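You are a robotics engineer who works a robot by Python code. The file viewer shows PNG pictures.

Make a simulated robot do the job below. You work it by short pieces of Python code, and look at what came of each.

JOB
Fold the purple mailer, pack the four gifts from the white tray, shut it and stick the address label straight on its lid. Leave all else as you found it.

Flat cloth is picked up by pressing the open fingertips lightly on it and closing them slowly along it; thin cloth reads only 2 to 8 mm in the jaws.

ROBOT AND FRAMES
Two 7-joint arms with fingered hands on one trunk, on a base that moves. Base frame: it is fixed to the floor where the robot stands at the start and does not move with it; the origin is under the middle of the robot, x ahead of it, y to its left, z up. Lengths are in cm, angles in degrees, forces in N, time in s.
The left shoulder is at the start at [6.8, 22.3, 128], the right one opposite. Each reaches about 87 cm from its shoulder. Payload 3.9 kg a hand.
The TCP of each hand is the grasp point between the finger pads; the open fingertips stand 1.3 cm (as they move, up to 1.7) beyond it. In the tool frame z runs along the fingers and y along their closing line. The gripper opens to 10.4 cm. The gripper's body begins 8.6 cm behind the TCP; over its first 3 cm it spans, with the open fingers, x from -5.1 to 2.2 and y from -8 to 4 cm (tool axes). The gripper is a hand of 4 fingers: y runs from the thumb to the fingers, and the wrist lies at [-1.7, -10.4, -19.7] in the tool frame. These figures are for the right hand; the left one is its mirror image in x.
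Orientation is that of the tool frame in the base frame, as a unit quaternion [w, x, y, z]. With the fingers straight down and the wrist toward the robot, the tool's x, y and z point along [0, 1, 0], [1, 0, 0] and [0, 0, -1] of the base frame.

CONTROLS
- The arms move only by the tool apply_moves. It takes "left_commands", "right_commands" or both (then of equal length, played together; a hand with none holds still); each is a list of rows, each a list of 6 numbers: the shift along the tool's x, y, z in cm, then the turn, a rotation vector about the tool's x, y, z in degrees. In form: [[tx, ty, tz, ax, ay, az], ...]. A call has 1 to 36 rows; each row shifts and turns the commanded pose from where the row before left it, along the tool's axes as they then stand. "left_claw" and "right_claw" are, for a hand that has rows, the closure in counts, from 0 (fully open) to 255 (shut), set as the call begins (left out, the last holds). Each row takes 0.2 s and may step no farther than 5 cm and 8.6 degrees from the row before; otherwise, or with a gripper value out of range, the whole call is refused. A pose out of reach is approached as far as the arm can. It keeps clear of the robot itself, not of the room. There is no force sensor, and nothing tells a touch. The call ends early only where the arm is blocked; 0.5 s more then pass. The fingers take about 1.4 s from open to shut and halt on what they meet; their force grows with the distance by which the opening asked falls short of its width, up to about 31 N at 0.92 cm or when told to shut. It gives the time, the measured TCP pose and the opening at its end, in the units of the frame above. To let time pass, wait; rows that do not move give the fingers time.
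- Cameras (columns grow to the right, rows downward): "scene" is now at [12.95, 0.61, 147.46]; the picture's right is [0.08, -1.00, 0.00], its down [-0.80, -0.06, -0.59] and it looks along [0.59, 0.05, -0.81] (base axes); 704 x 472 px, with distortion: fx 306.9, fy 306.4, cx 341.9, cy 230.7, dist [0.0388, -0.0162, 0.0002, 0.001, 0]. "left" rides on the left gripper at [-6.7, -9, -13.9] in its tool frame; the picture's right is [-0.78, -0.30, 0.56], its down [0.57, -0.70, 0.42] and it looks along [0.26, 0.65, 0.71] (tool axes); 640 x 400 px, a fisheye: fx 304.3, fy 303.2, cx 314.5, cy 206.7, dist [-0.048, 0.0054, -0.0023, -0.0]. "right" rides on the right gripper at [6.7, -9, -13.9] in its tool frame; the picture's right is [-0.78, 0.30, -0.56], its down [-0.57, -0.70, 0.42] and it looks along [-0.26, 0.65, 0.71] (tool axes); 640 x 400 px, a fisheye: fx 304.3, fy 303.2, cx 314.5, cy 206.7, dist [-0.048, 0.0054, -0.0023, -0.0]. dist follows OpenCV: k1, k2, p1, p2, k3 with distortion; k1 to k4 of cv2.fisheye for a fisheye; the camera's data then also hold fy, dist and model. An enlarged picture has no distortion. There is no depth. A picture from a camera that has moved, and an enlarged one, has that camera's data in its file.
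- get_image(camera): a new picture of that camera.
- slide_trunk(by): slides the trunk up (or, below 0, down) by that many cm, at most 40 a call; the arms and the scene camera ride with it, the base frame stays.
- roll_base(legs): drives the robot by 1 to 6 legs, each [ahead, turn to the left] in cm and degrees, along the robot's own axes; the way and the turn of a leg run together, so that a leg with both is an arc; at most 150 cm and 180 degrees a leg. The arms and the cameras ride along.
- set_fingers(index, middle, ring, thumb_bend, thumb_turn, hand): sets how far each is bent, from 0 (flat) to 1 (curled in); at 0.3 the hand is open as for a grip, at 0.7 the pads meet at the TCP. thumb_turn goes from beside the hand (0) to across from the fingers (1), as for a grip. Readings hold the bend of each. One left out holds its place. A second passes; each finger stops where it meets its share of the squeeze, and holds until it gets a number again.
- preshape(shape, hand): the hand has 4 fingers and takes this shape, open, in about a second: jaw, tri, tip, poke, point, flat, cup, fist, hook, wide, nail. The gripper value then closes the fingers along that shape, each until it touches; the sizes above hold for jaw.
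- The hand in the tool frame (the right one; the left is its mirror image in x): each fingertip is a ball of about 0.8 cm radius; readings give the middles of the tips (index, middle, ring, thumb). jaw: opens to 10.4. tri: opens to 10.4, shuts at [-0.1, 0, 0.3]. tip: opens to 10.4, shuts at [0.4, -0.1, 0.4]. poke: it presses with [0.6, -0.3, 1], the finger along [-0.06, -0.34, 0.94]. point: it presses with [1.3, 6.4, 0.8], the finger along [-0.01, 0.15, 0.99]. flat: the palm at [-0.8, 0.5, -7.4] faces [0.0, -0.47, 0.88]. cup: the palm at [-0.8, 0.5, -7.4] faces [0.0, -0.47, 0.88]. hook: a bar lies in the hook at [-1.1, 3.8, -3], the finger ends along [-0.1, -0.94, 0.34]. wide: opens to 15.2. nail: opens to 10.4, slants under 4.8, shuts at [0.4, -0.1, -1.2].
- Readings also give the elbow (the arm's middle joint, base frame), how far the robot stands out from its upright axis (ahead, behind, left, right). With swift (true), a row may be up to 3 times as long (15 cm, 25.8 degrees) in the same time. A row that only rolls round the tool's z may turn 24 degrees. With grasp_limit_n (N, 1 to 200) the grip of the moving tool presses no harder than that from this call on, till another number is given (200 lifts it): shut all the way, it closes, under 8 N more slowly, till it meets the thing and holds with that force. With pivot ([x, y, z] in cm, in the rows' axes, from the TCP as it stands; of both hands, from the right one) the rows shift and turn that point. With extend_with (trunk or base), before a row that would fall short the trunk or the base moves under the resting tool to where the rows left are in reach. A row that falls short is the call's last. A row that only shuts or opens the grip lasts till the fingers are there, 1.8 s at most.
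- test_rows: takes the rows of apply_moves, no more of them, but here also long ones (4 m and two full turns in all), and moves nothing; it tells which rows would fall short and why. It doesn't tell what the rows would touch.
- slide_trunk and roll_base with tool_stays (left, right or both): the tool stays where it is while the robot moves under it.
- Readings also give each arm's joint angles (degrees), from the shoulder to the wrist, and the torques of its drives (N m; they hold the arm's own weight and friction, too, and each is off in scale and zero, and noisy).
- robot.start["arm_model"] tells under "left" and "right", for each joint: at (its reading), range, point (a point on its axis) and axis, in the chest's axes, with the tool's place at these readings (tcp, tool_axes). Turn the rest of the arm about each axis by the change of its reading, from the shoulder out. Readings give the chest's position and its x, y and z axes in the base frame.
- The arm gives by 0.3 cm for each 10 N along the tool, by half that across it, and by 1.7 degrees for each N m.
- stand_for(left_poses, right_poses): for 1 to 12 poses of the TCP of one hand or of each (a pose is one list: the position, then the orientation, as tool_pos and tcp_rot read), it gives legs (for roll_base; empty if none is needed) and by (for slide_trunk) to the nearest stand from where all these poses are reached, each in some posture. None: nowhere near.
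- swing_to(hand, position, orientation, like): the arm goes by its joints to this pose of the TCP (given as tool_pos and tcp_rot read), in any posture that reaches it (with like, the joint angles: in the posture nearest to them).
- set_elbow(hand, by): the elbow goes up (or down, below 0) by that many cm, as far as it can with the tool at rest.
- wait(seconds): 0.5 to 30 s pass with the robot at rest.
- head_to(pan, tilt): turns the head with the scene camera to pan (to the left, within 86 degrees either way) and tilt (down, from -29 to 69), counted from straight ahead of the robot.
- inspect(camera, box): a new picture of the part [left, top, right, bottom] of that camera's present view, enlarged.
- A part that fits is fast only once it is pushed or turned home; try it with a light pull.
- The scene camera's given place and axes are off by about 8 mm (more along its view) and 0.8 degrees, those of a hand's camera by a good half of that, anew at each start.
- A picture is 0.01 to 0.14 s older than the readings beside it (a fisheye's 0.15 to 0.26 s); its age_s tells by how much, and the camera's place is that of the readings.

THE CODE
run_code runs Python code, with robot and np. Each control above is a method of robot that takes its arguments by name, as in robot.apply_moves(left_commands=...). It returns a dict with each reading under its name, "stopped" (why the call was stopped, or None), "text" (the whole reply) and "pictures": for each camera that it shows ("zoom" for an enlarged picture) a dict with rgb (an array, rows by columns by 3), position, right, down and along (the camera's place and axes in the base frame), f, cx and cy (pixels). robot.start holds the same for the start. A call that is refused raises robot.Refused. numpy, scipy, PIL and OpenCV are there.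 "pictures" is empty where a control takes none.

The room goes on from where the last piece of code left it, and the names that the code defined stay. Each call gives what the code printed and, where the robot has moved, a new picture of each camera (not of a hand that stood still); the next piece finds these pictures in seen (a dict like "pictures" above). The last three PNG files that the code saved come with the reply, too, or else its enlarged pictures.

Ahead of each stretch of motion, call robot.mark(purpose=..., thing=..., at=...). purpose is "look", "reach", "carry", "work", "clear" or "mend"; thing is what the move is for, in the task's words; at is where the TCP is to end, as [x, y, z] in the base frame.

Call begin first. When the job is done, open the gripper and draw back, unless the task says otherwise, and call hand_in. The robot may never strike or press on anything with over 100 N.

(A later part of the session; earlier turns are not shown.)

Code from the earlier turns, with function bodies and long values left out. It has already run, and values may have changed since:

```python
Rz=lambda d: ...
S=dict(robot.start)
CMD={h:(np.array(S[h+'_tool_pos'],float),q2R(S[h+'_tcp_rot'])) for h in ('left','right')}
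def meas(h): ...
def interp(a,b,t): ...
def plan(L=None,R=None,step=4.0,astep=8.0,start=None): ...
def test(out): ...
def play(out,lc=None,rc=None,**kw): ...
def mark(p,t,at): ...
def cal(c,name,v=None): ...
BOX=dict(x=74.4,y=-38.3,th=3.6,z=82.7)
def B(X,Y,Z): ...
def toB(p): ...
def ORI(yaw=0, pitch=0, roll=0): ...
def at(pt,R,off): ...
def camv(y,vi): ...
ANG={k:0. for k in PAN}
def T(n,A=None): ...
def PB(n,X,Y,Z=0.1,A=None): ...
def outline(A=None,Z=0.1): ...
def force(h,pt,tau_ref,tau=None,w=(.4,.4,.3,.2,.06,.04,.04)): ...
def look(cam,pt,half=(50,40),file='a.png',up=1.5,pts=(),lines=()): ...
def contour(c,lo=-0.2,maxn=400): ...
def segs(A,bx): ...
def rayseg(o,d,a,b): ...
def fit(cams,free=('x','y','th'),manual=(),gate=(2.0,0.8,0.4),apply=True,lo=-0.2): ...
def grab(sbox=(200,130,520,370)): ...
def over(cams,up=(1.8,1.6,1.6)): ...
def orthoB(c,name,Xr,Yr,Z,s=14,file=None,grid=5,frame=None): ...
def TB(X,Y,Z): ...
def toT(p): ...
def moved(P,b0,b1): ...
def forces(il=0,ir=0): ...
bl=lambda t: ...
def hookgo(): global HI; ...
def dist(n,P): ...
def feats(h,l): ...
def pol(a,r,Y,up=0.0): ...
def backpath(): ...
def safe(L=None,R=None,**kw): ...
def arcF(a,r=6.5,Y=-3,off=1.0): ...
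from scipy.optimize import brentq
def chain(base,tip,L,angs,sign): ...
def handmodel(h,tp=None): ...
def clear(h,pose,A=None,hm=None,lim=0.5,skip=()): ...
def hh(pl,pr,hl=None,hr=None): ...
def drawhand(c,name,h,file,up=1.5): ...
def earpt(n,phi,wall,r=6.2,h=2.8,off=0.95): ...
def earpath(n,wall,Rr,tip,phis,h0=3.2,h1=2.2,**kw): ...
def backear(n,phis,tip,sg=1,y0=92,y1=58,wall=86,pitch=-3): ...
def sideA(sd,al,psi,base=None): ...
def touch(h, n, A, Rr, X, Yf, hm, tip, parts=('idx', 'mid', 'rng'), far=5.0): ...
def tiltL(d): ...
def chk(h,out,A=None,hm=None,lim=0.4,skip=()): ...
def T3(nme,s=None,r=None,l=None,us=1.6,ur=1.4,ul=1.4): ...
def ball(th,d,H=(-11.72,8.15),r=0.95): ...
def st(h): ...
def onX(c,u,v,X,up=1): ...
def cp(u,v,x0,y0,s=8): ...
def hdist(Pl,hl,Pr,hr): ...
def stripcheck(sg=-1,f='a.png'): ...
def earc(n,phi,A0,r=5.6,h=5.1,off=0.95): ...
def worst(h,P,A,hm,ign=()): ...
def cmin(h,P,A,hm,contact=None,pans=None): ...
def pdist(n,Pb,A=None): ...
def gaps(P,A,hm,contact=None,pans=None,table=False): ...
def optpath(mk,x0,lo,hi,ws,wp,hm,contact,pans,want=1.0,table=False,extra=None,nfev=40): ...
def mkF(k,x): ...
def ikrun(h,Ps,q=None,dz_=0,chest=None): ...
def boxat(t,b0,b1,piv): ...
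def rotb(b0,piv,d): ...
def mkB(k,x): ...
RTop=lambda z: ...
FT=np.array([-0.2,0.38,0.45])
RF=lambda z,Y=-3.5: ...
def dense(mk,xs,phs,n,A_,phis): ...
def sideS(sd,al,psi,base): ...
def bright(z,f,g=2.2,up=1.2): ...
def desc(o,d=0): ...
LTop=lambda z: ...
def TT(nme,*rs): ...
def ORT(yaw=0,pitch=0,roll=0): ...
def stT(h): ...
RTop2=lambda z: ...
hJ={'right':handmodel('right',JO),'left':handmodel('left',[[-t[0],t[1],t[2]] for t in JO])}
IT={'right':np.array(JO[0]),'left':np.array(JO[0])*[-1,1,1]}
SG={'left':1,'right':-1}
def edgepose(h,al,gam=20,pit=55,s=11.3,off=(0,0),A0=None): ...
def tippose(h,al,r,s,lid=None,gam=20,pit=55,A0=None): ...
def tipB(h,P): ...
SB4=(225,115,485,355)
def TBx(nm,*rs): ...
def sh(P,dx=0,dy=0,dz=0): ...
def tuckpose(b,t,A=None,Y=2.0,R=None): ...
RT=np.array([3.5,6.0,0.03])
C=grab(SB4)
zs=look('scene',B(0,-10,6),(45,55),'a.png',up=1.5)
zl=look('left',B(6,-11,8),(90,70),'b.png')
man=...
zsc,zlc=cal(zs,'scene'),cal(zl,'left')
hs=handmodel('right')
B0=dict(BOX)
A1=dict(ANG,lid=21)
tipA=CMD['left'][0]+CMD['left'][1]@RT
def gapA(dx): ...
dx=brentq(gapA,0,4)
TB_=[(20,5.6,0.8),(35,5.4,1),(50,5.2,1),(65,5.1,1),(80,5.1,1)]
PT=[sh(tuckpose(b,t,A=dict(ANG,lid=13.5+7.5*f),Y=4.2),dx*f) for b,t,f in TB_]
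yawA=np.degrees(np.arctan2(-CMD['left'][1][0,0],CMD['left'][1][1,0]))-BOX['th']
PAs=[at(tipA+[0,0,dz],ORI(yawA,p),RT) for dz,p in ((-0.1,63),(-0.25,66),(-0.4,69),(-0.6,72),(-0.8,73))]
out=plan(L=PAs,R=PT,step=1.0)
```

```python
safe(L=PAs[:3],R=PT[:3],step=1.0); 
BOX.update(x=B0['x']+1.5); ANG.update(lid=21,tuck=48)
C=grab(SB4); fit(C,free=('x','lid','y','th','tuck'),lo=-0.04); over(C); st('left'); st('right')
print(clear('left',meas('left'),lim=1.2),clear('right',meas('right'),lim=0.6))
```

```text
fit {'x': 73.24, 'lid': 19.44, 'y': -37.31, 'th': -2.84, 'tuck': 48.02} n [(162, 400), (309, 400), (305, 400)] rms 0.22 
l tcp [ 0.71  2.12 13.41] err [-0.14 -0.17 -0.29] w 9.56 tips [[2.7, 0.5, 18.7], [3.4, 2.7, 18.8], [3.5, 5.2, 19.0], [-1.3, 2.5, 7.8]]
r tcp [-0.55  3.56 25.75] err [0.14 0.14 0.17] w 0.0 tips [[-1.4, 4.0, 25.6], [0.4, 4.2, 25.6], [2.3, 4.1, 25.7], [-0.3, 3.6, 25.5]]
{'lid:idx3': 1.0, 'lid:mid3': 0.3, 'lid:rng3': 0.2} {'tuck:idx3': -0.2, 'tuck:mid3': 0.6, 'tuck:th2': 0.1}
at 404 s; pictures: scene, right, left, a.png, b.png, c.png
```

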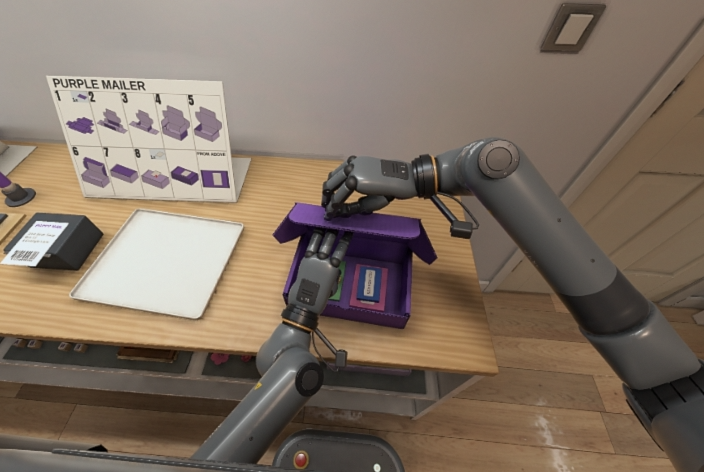

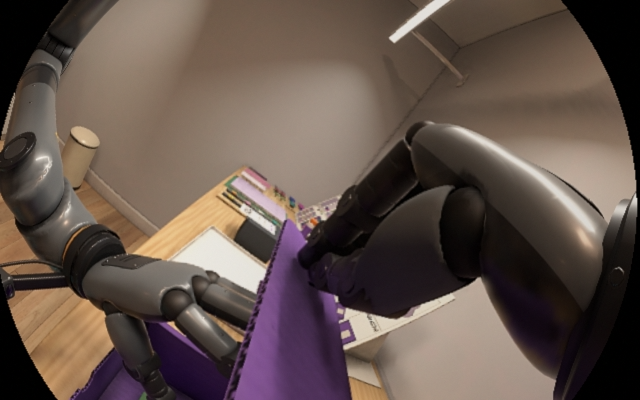

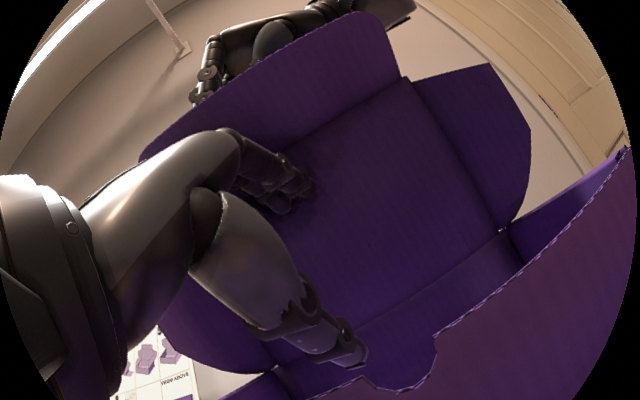

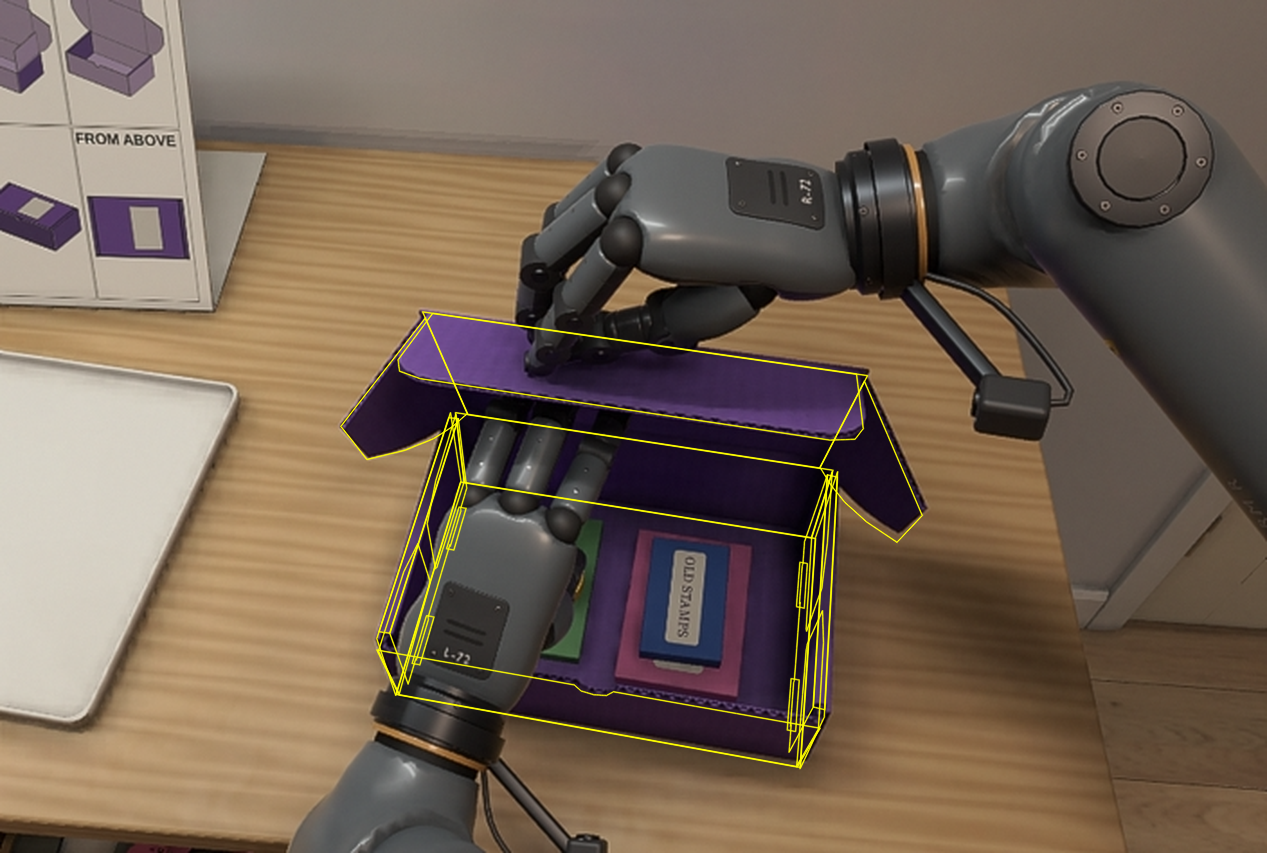

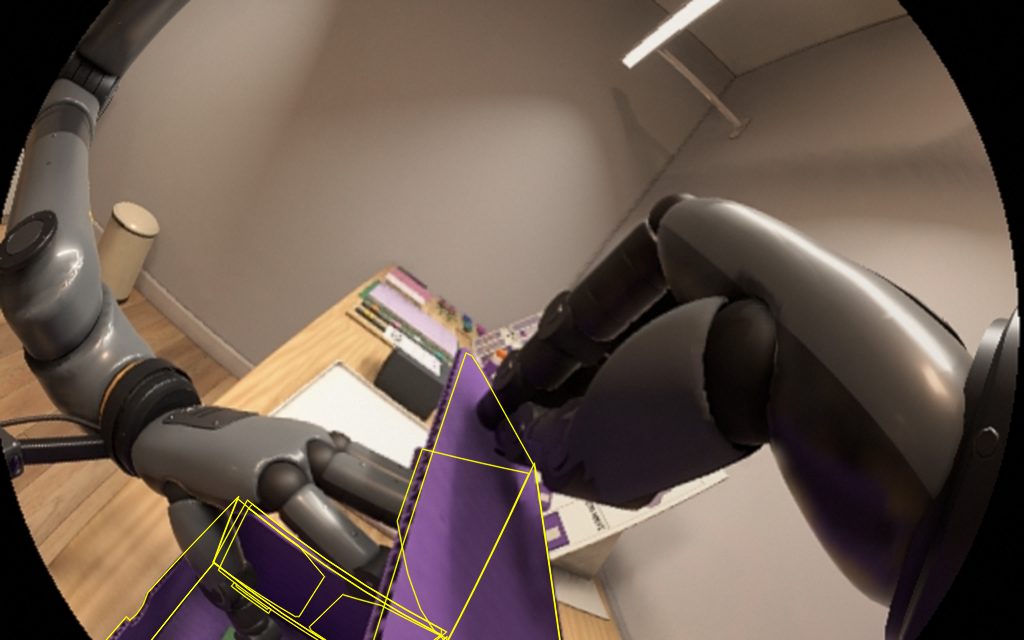

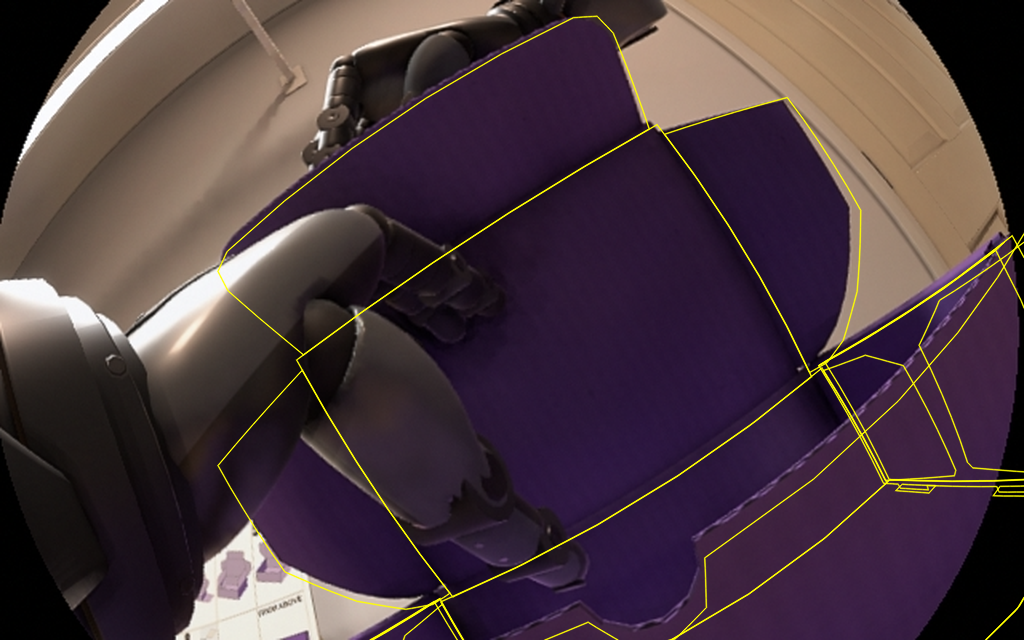

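```python
ANG['tuck']=78
c=clear('left',PAs[-1],None,hJ['left'],1.5); print(c); print(clear('right',PT[-1],None,hs,0.5))
assert min([v for k,v in c.items() if not k.startswith(('lid','tuck'))]+[9])>0.7
safe(L=PAs[3:],R=PT[3:],step=1.0)
C=grab(SB4); fit(C,free=('x','lid','y','th','tuck'),lo=-0.04); over(C); st('left'); st('right')
print(clear('left',meas('left'),lim=1.2),clear('right',meas('right'),lim=0.6))
```

```text
{'lid:idx3': 0.7, 'lid:mid2': 1.4, 'lid:mid3': 0.2, 'lid:rng3': 0.1, 'tuck:mid1': 1.4, 'tuck:mid2': 1.4}
{'tuck:idx3': -0.2, 'tuck:mid3': -0.3, 'tuck:rng3': -0.1, 'tuck:th1': -0.2, 'tuck:th2': -0.5}
fit {'x': 73.36, 'lid': 19.33, 'y': -37.17, 'th': -1.22, 'tuck': 79.86} n [(158, 400), (318, 400), (332, 400)] rms 0.18 
l tcp [ 1.18  1.86 13.07] err [-0.01 -0.18 -0.09] w 9.56 tips [[2.7, 0.3, 18.5], [3.5, 2.4, 18.7], [3.7, 5.0, 19.0], [-0.5, 2.2, 7.3]]
r tcp [-1.54  3.27 22.92] err [-0.    0.01  0.09] w 0.0 tips [[-2.4, 3.7, 22.8], [-0.6, 4.0, 22.9], [1.3, 4.0, 23.1], [-1.4, 3.3, 22.9]]
{'lid:idx3': 1.1, 'lid:mid3': 0.3, 'lid:rng3': 0.0} {'tuck:idx3': 0.1, 'tuck:mid3': -0.0, 'tuck:rng3': -0.1, 'tuck:th1': 0.2, 'tuck:th2': -0.0}
at 407 s; pictures: scene, right, left, a.png, b.png, c.png
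```

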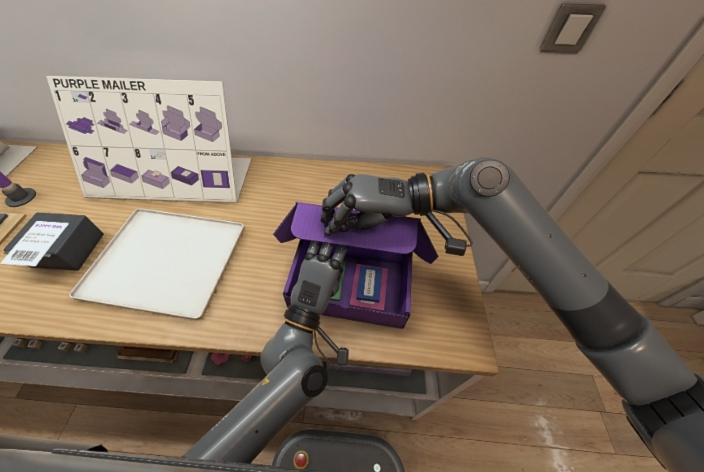

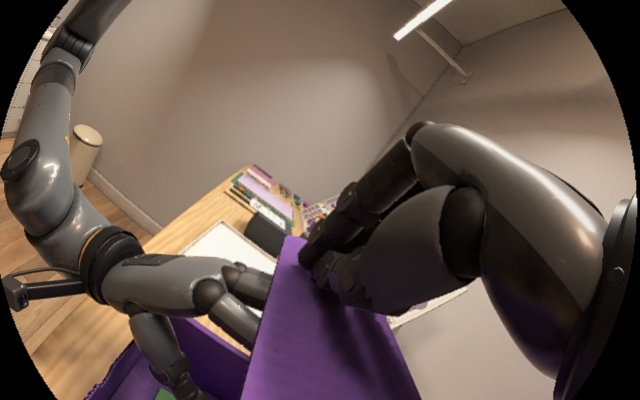

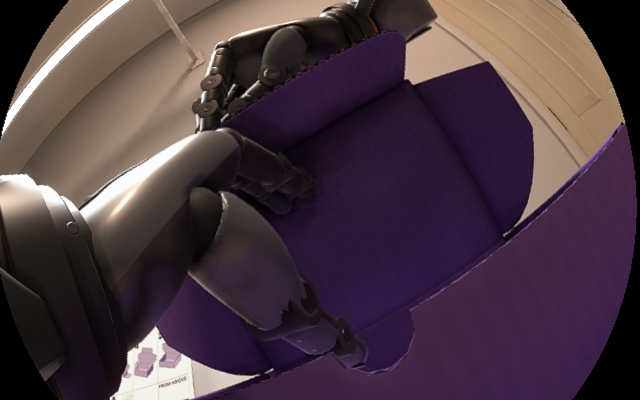

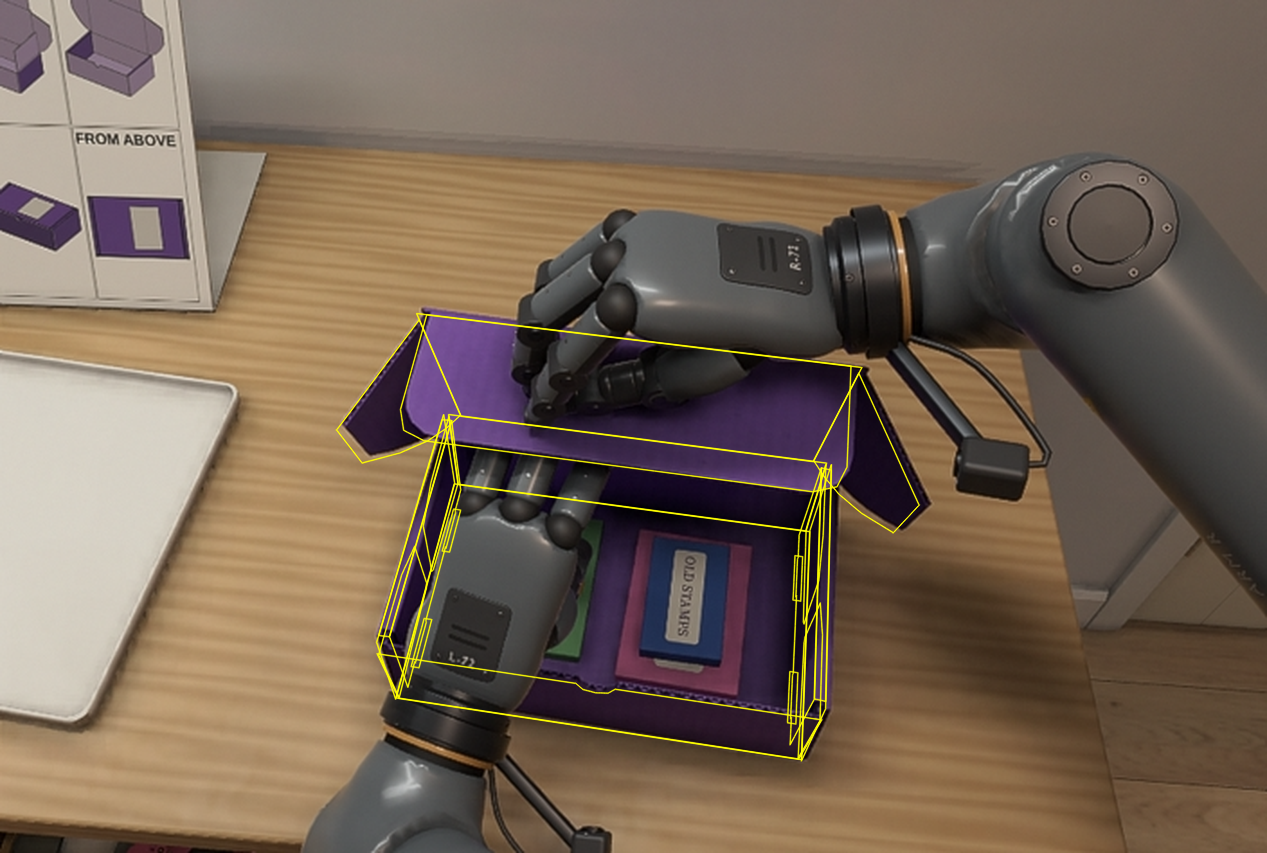

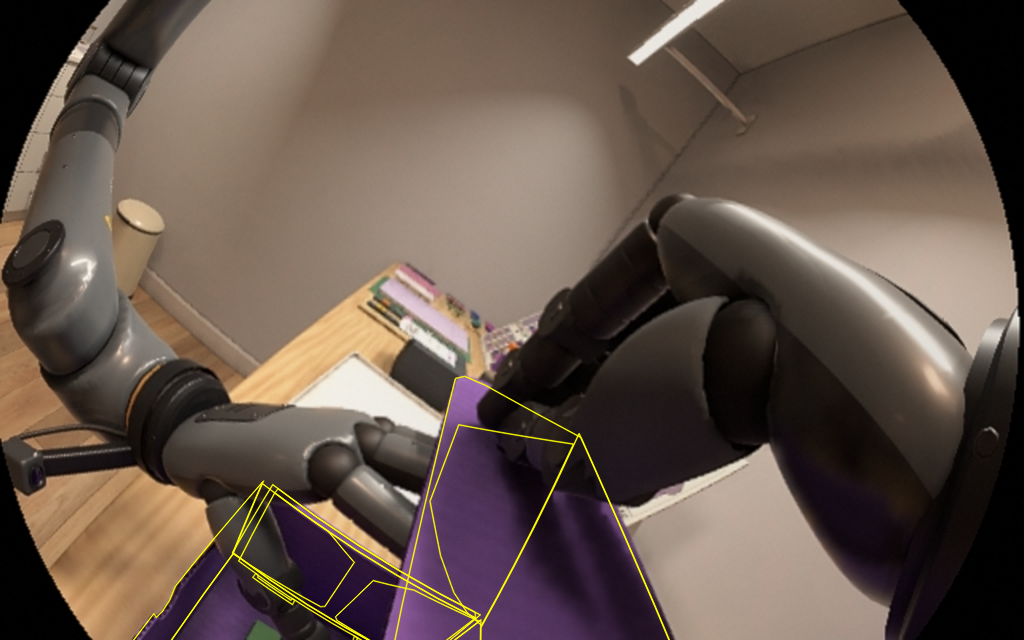

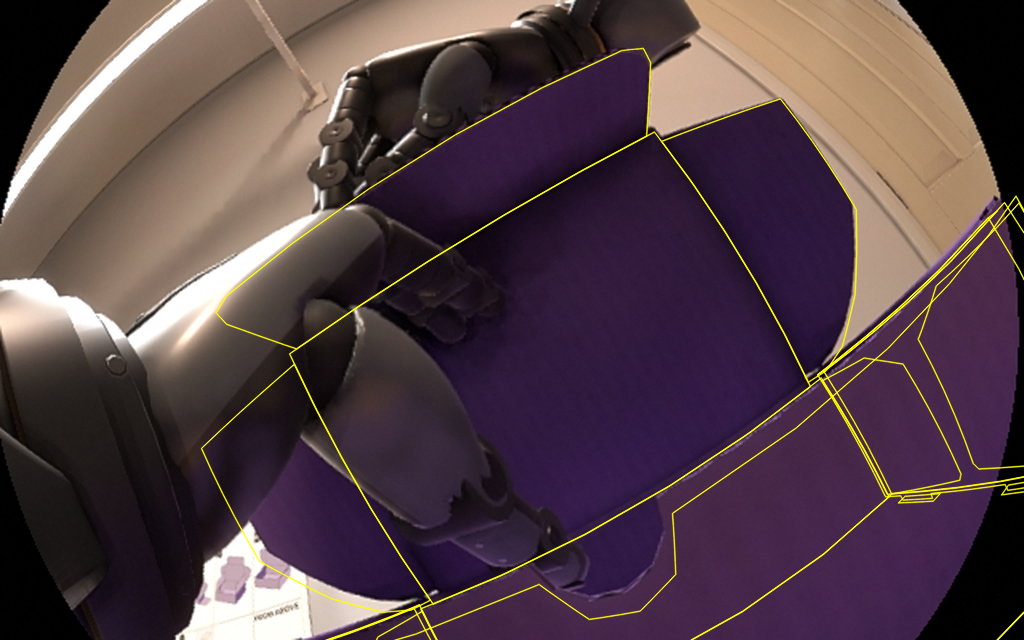

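```python
BOX.update(x=73.4,y=-37.3,th=-1.6)
J140=[[0.93,3.1,0.4],[-1.1,3.15,0.45],[-3.2,3.15,0.0],[0,-3.2,0.3]]
hG={'right':handmodel('right',J140),'left':handmodel('left',[[-t[0],t[1],t[2]] for t in J140])}
TH={h:np.array(J140[3],float) for h in IT}
def grip(h,lid,out=0,s=10.7,fwd=4.35,psi=22,rho=15,al=98,tau=0,A=None,th=None):
    A=dict(A or ANG,lid=lid); R_,t_=T('lid',A); sg=SG[h]
    es,er=R_[:,0],R_[:,2]; inw=np.array([0,-sg,0.])
    p=PB('lid',15.66+s,sg*(11.2+0.93-fwd*np.tan(np.radians(al-90))+out),0.1+fwd,A)
    c,s_=np.cos(np.radians(rho)),np.sin(np.radians(rho)); r2=c*er-s_*es; s2=c*es+s_*er
    c,s_=np.cos(np.radians(tau)),np.sin(np.radians(tau)); inw=c*inw-s_*s2
    c,s_=np.cos(np.radians(psi)),np.sin(np.radians(psi)); z=c*inw+s_*r2; y=-c*r2+s_*inw
    return at(B(*p),Rz(BOX['th'])@np.c_[np.cross(y,z),y,z],TH[h] if th is None else th)
Ar=dict(ANG,lid=11,tuck=44,flL=57,flR=56)
for h in IT:
    P=grip(h,11); print(h,clear(h,P,dict(Ar,flL=98,flR=98),hG[h],0.8))
    P=grip(h,54,s=9.3); print(h,clear(h,P,dict(Ar,lid=54,flL=98,flR=98),hG[h],1.2))
    print(ikrun(h,[grip(h,11,out=7),grip(h,11),grip(h,32,s=10),grip(h,54,s=9.3)]))
    print([np.round(toB(grip(h,11,out=7)[0]+grip(h,11,out=7)[1]@np.array(t)*1),1) for t in (TH[h],)])
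```

```text
right {'lid:idx3': 0.1, 'lid:mid3': 0.6, 'flR:th2': -0.2}
right {'lid:idx3': 0.1, 'lid:mid3': 0.6, 'OR:th1': 1.1, 'OR:th2': 1.0, 'SR:th1': 1.1, 'SR:th2': 0.9, 'IR:th2': 1.1, 'flR:th2': -0.2}
[([5, 42, -6, 89, 139, -67, -25], 0.0, 25, 52), ([7, 39, -12, 95, 135, -58, -24], 0.0, 29, 51), ([2, 33, -7, 95, 134, -65, -47], 0.0, 30, 50), ([0, 27, -5, 91, 132, -76, -72], 0.0, 32, 52)]
[array([  2.2, -18.5,  17.7])]
left {'lid:idx3': 0.1, 'lid:mid3': 0.6, 'flL:th2': -0.2}
left {'lid:idx3': 0.1, 'lid:mid3': 0.6, 'OL:th1': 1.1, 'OL:th2': 1.0, 'SL:th1': 1.1, 'SL:th2': 0.9, 'IL:th2': 1.1, 'flL:th2': -0.2}
[([48, 62, -92, 72, 25, 74, 105], 0.0, 41, 56), ([48, 60, -90, 80, 26, 64, 102], 0.0, 51, 54), ([42, 59, -86, 80, 22, 69, 80], 0.0, 46, 54), ([37, 55, -84, 74, 17, 77, 59], 0.0, 38, 55)]
[array([ 2.2, 18.5, 17.7])]
at 407 s; pictures: none, as the robot has not moved
```

```python
print(S['left_joint angles'],S['right_joint angles'])
RBn=CMD['right'][1]
WR1=[at(B(-0.8,3.6,25.4),RBn,FT),at(B(1.8,2.5,28.6),RBn,FT),at(B(3.0,-1.5,31),RBn,FT)]
PAe=CMD['left']
WL1=[PAe,sh(PAe,-0.5,0,0.6),sh(PAe,-1.6,0.5,2.0)]
o1=plan(L=WL1,R=WR1,step=[1.5,2.2,4.8]); print(test(o1)[:60],len(o1['left']))
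st1={h:o1[h][-1] for h in o1}
PG={h:grip(h,11,out=5.2,A=Ar) for h in IT}
def mid(P,Q,t,pos): return (np.array(pos),interp(P,Q,t)[1])
WL2=[mid(st1['left'],PG['left'],0.15,B(-3.0,7,17.0)),mid(st1['left'],PG['left'],0.45,B(-3.8,15,17.5)),mid(st1['left'],PG['left'],0.75,B(-0.5,19.6,18)),mid(st1['left'],PG['left'],0.95,B(4.0,18.8,18.3)),PG['left']]
WR2=[mid(st1['right'],PG['right'],0.1,B(4,-9,31)),mid(st1['right'],PG['right'],0.4,B(4.6,-16,28)),mid(st1['right'],PG['right'],0.75,B(5.0,-18.5,23)),mid(st1['right'],PG['right'],0.95,B(5.2,-17.3,19.3)),PG['right']]
o2=plan(L=WL2,R=WR2,step=4.5,start=st1); o={h:o1[h]+o2[h] for h in o1}; print(test(o)[:400],len(o2['left']))
chk('left',o1,Ar,hJ['left'],1.0); print('--'); chk('left',{'left':o2['left'][:4]},Ar,hJ['left'],1.0); print('--')
for h in IT: chk(h,o2,Ar,hG[h],1.0); print(np.round(toB(PG[h][0]),1)); print(ikrun(h,o[h])[::4])
```

```text
[-20.3, 15.5, -43.0, 110.8, 39.8, 33.4, -44.7] [20.9, 36.5, -25.6, 117.5, 103.6, -58.7, -52.3]
every row is in reach
left fingertips at the last pose, as n 6
every row is in reach
left fingertips at the last pose, as now bent (base frame): [[83.1, -24.2, 104.0], [84.2, -24.5, 102.0], [85.4, -24.1, 99.9], [73.9, -19.4, 98.6]]
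right fingertips at the last pose, as now bent (base frame): [[78.1, -52.6, 101.7], [78.9, -52.5, 100.1], [79.5, -53.1, 98.3], [78.0, -53.1, 100.7]] 14
--
l 3 {'flL:rng3': 0.3}
--
[  5.  -15.8  19. ]
[([22, 37, -25, 118, 104, -59, -51], 0.0, 26, 43), ([28, 39, -18, 114, 110, -65, -48], 0.0, 30, 44), ([21, 45, -5, 107, 124, -75, -48], 0.0, 37, 47), ([13, 45, -1, 97, 132, -76, -40], 0.0, 32, 50), ([8, 43, -3, 91, 136, -72, -31], 0.0, 28, 52)]
l 3 {'flL:rng2': 0.7, 'flL:rng3': 0.5}
l 4 {'flL:rng2': 0.8, 'flL:rng3': -0.2}
l 5 {'flL:mid3': 0.6}
l 6 {'flL:mid3': 0.4}
l 7 {'flL:idx3': 0.9}
[ 5.  15.8 19. ]
[([-21, 15, -43, 111, 40, 33, -45], 0.0, 33, 44), ([-23, 16, -43, 115, 40, 31, -46], 0.0, 29, 42), ([-31, 30, -30, 127, 18, 15, 4], 0.0, 17, 36), ([-18, 62, -28, 117, 13, 29, 60], 0.0, 27, 40), ([16, 70, -55, 90, 10, 56, 96], 0.0, 54, 50)]
at 409 s; pictures: scene
```

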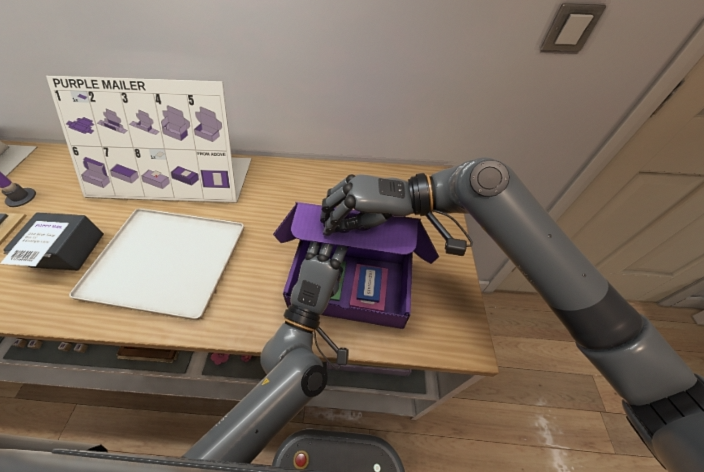

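```python
mark('clear','tuck flap of the mailer lid',PG['right'][0])
r=play(o1); ANG.update(Ar)
C=grab(SB4); fit(C,free=('x','lid','y','th','tuck','flL','flR'),lo=-0.04); over(C); st('left'); st('right')
```

```text
fit {'x': 73.63, 'lid': 0.5, 'y': -37.41, 'th': -2.83, 'tuck': 42.74, 'flL': 56.61, 'flR': 58.94} n [(195, 400), (252, 400), (325, 400)] rms 0.17 
l tcp [-0.68  2.7  15.06] err [ 0.07 -0.07 -0.1 ] w 9.56 tips [[0.9, 1.2, 20.5], [1.7, 3.3, 20.6], [1.7, 5.8, 20.8], [-2.4, 3.0, 9.3]]
r tcp [ 2.8  -1.71 31.04] err [ 0.1   0.24 -0.06] w 0.0 tips [[1.9, -1.3, 30.9], [3.8, -1.0, 31.1], [5.8, -1.2, 31.2], [3.0, -1.7, 30.9]]
at 412 s; pictures: scene, right, left, a.png, b.png, c.png
```

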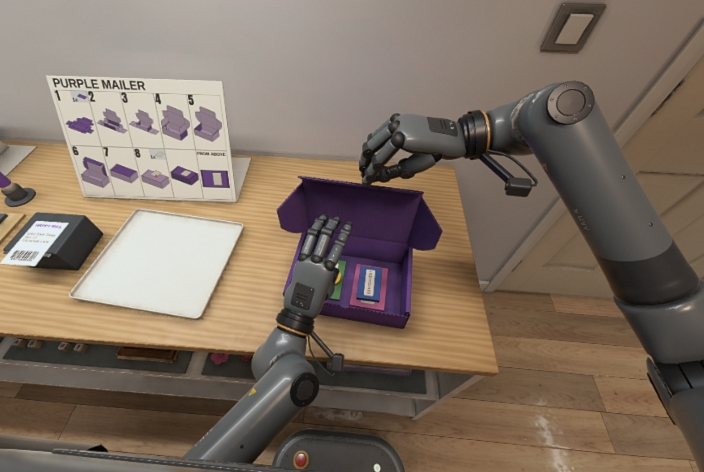

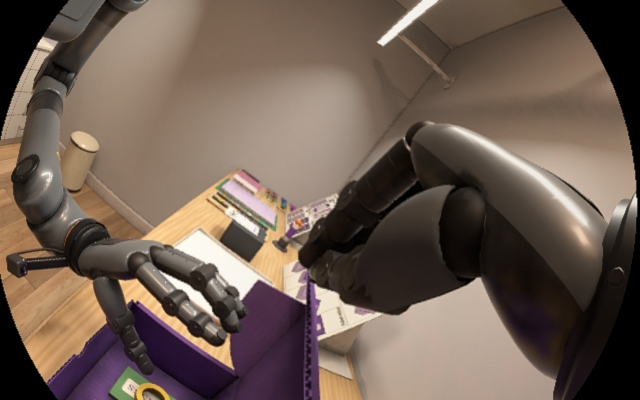

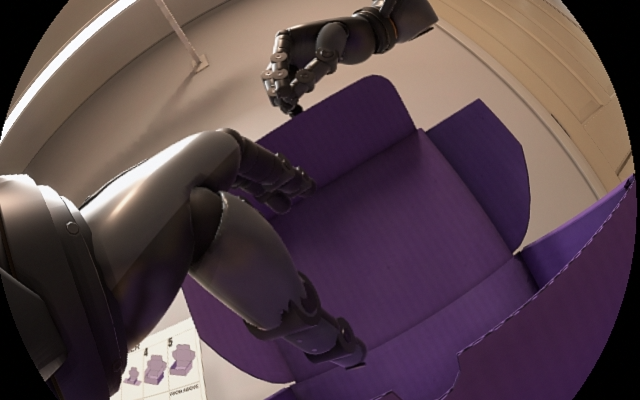

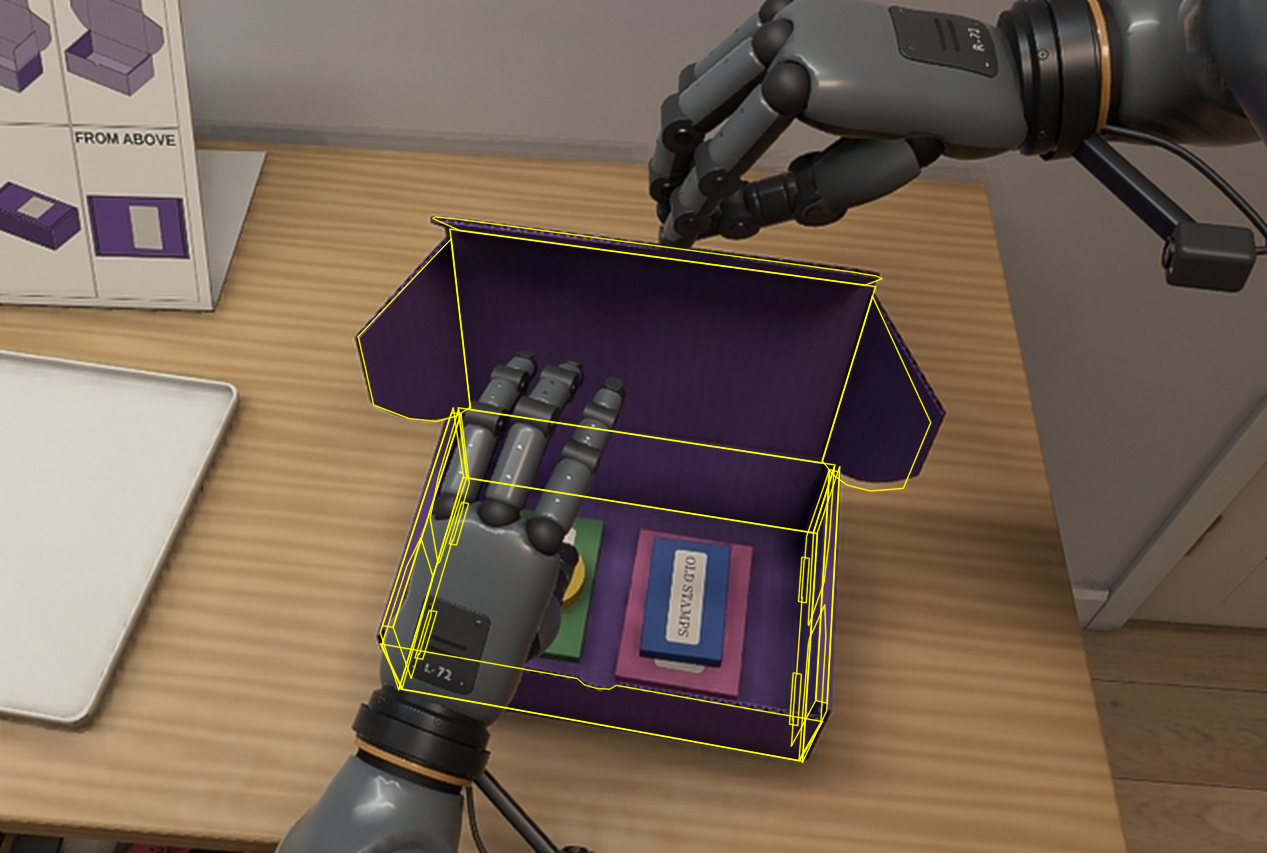

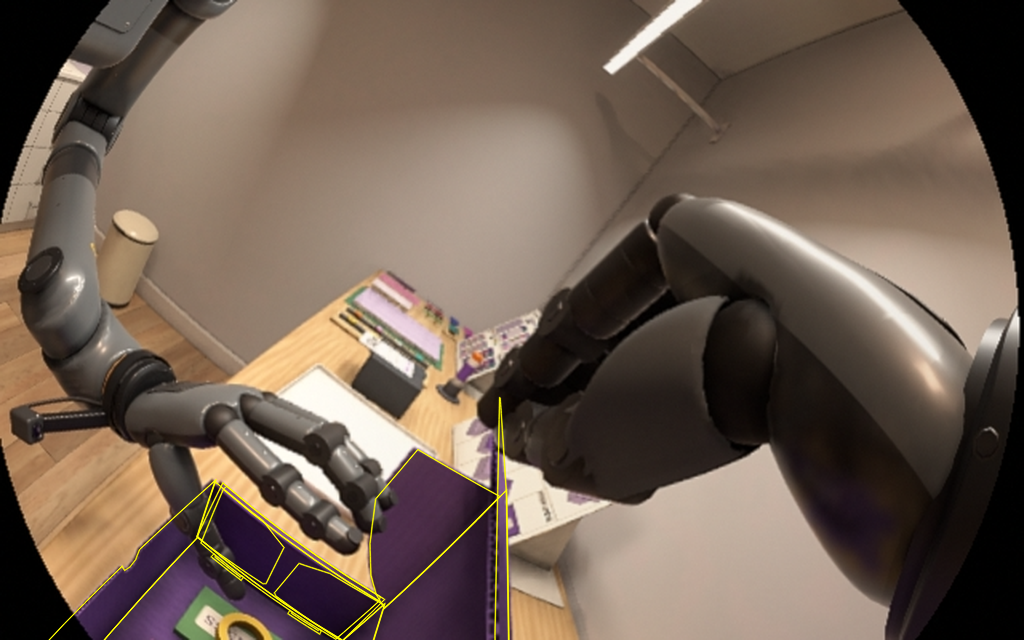

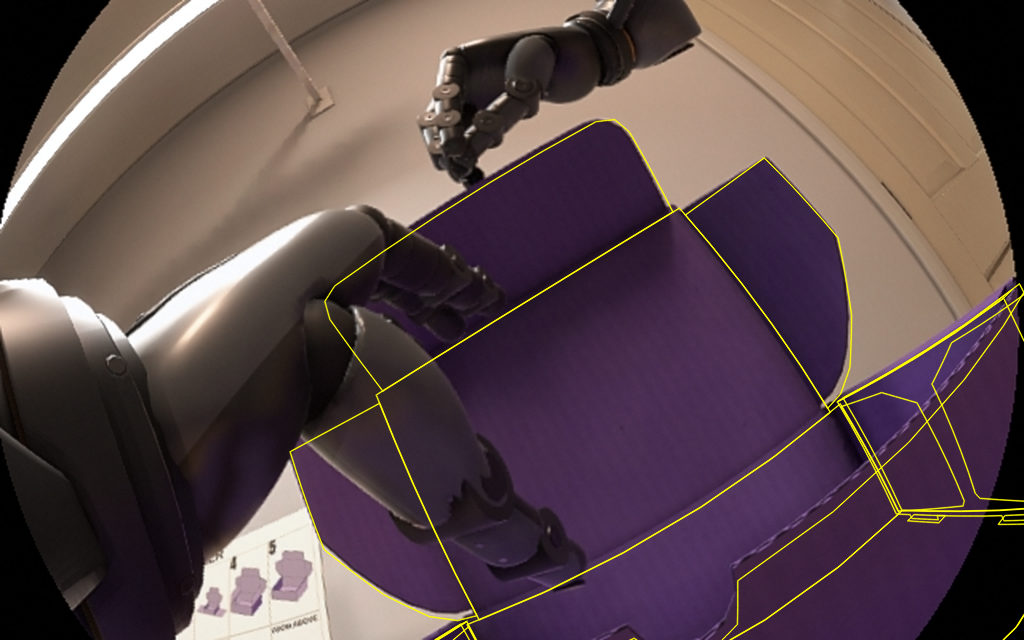

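```python
BOX['th']=-2.2; ANG.update(lid=0.3,flR=56); Ar=dict(ANG)
PG={h:sh(grip(h,0.3,out=5.4,A=Ar),0.5) for h in IT}
cl_,cr_=CMD['left'],CMD['right']
WL2=[mid(cl_,PG['left'],0.15,B(-2.6,8,17.2)),mid(cl_,PG['left'],0.45,B(-2.8,15.5,17.8)),mid(cl_,PG['left'],0.75,B(1.0,20.3,18.3)),mid(cl_,PG['left'],0.95,B(6.0,19.0,18.8)),PG['left']]
WR2=[mid(cr_,PG['right'],0.1,B(4.2,-9,33.5)),mid(cr_,PG['right'],0.4,B(5.6,-16.5,30)),mid(cr_,PG['right'],0.75,B(7.0,-18.8,24)),mid(cr_,PG['right'],0.95,B(7.5,-17.5,20)),PG['right']]
o2=plan(L=WL2,R=WR2,step=4.5); print(test(o2)[:200],len(o2['left']))
chk('left',{'left':o2['left'][:4]},Ar,hJ['left'],1.0); print('--')
for h in IT: chk(h,o2,Ar,hG[h],1.0); print(np.round(toB(PG[h][0]),1))
```

```text
every row is in reach
left fingertips at the last pose, as now bent (base frame): [[86.6, -24.4, 103.6], [87.4, -24.6, 101.4], [88.1, -24.3, 99.1], [76.6, -19.4, 99.9]]
right fingertips at the last po 17
--
r 0 {'tuck:th1': 0.5, 'tuck:th2': 0.2}
r 1 {'tuck:th2': 0.8}
[  7.7 -16.   19.4]
[ 7.7 16.  19.4]
at 414 s; pictures: scene
```

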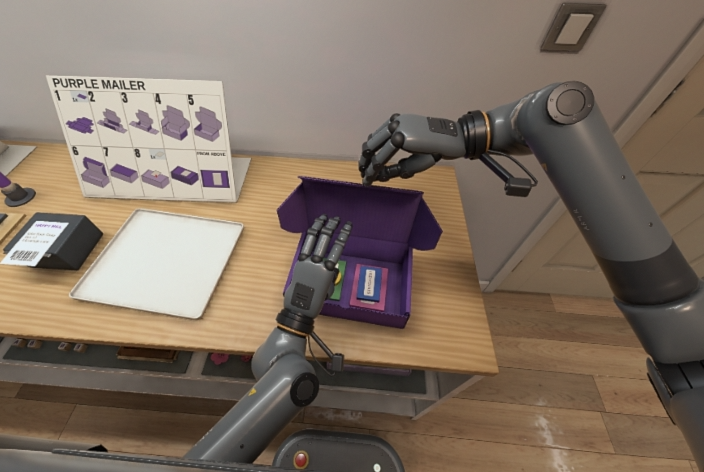

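```python
WR2[0]=mid(cr_,PG['right'],0.1,B(4.8,-8,34.0))
mark('reach','mailer lid and its side flaps',PG['left'][0])
safe(L=WL2,R=WR2,step=4.5,lc=140,rc=140); st('left'); st('right'); print(S['left_fingertips'],S['right_fingertips'],S['left_joint angles'])
C=grab(SB4); fit(C,free=('x','lid','y','th','tuck','flL','flR','B'),lo=-0.04); over(C)
```

```text
l tcp [ 7.76 16.08 19.23] err [ 0.1   0.08 -0.14] w 4.74 tips [[10.1, 14.5, 20.8], [10.7, 14.5, 18.8], [11.3, 14.9, 16.9], [4.8, 17.0, 18.5]]
r tcp [  7.69 -16.08  19.37] err [ 0.04 -0.08  0.  ] w 4.58 tips [[10.1, -14.6, 20.9], [10.7, -14.5, 18.9], [11.3, -14.8, 17.0], [4.7, -17.0, 18.6]]
[[-1.0, 3.08, 0.42], [1.12, 3.18, 0.43], [3.14, 3.13, -0.05], [0.02, -3.22, 0.31]] [[0.95, 3.05, 0.36], [-1.14, 3.25, 0.4], [-3.17, 3.26, 0.08], [-0.1, -3.18, 0.33]] [46.3, 56.6, -83.8, 65.5, 17.8, 71.1, 121.8]
fit {'x': 73.74, 'lid': -0.82, 'y': -37.38, 'th': -2.37, 'tuck': 43.21, 'flL': 58.41, 'flR': 51.75, 'B': 89.17} n [(220, 400), (310, 400), (311, 400)] rms 0.15
at 418 s; pictures: scene, right, left, a.png, b.png, c.png
```

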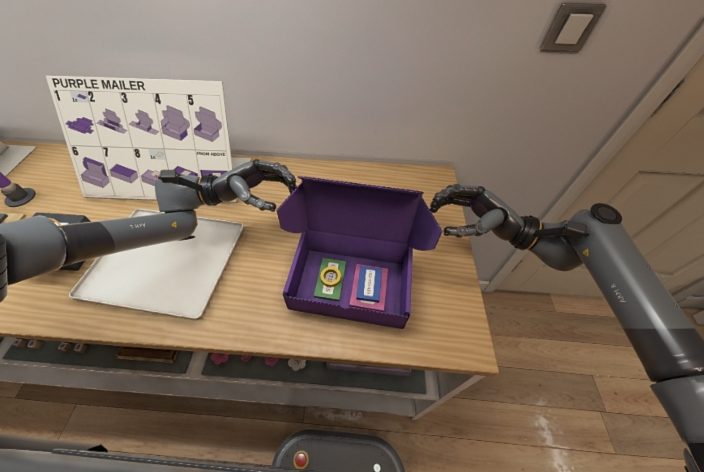

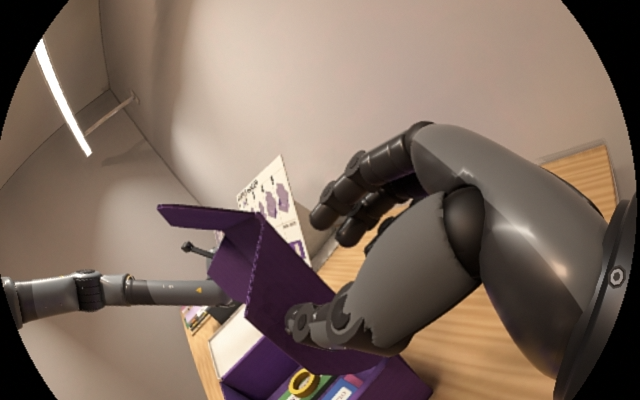

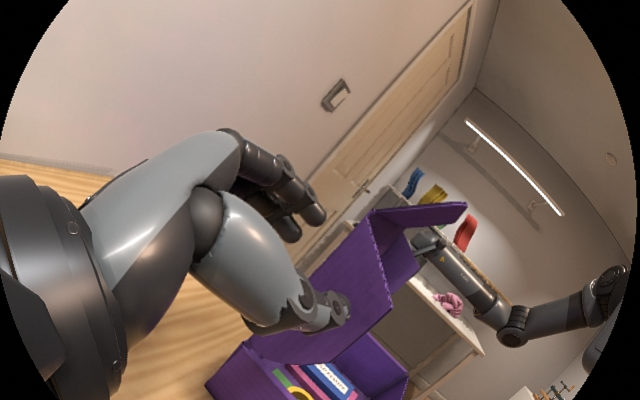

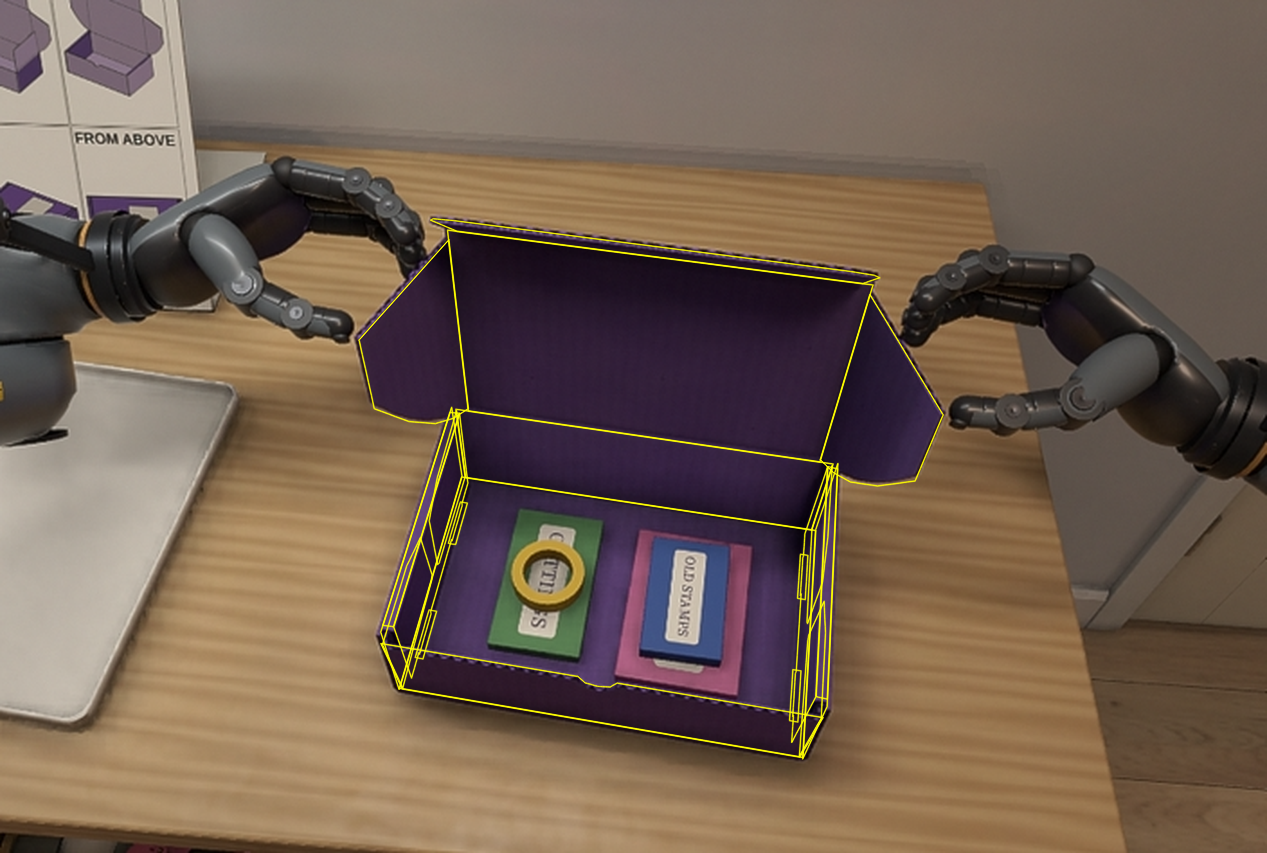

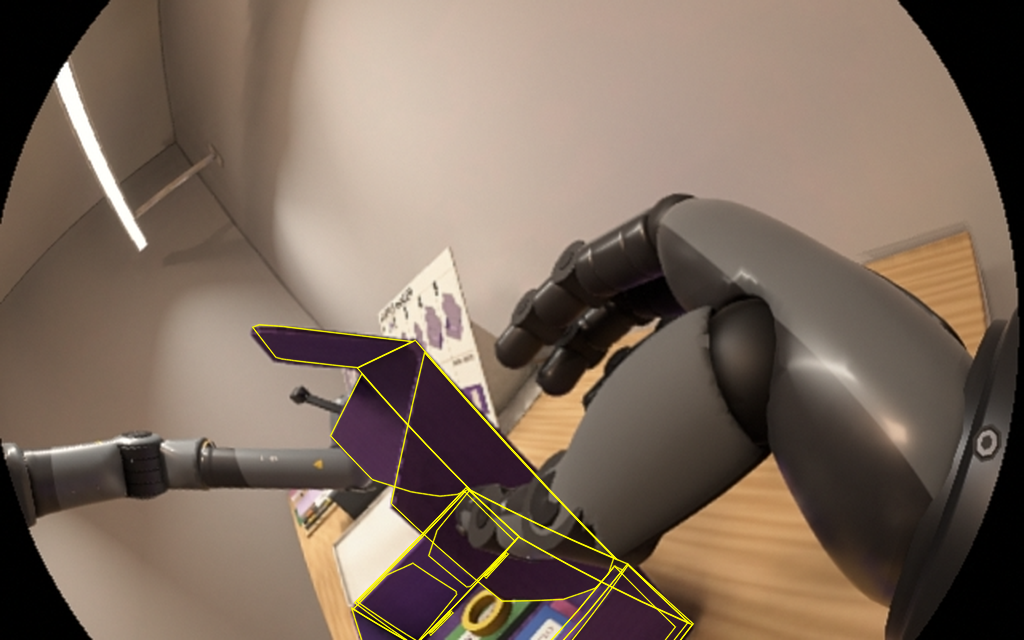

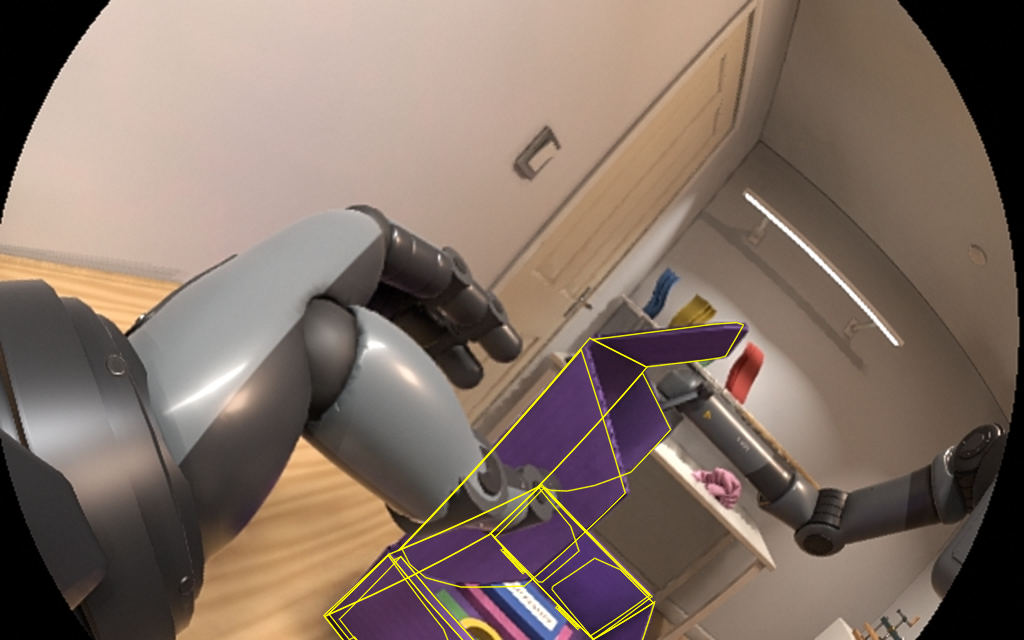

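```python
A0=dict(ANG); l0=A0['lid']
W={h:[sh(grip(h,l0,out=2.2,A=A0,al=100),0.45),sh(grip(h,l0,A=A0,al=101),0.35),grip(h,10,s=10.3,A=A0,al=101),grip(h,20,s=9.9,A=A0,al=101)] for h in IT}
out=plan(L=W['left'],R=W['right'],step=1.2,astep=3.5); print(test(out)[:60],len(out['left']))
mark('work','mailer lid and its side flaps',grip('left',54,s=9.3,A=A0)[0])
r=play(out); st('left'); st('right')
ANG.update(lid=19,flL=98,flR=98)
C=grab(SB4); fit(C,free=('x','lid','y','th','tuck','flL','flR'),lo=-0.04); over(C)
for h in IT: print(clear(h,meas(h),lim=0.5))
```

```text
every row is in reach
left fingertips at the last pose, as n 12
l tcp [ 3.32 10.28 17.51] err [ 0.1  -0.08  0.02] w 4.68 tips [[5.0, 8.7, 19.9], [6.3, 8.7, 18.2], [7.5, 9.2, 16.6], [0.8, 11.2, 15.7]]
r tcp [  3.34 -10.29  17.35] err [ 0.12  0.08 -0.14] w 4.79 tips [[5.0, -8.8, 19.6], [6.3, -8.7, 18.0], [7.6, -9.0, 16.4], [0.6, -11.3, 15.6]]
fit {'x': 73.57, 'lid': 17.52, 'y': -37.41, 'th': -2.32, 'tuck': 45.09, 'flL': 96.7, 'flR': 99.53} n [(156, 400), (351, 400), (286, 400)] rms 0.13 
{'lid:idx3': -0.3, 'flR:th2': -0.3}
{'lid:idx3': -0.2, 'lid:mid3': 0.5, 'flL:th2': -0.6}
at 421 s; pictures: scene, right, left, a.png, b.png, c.png
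```

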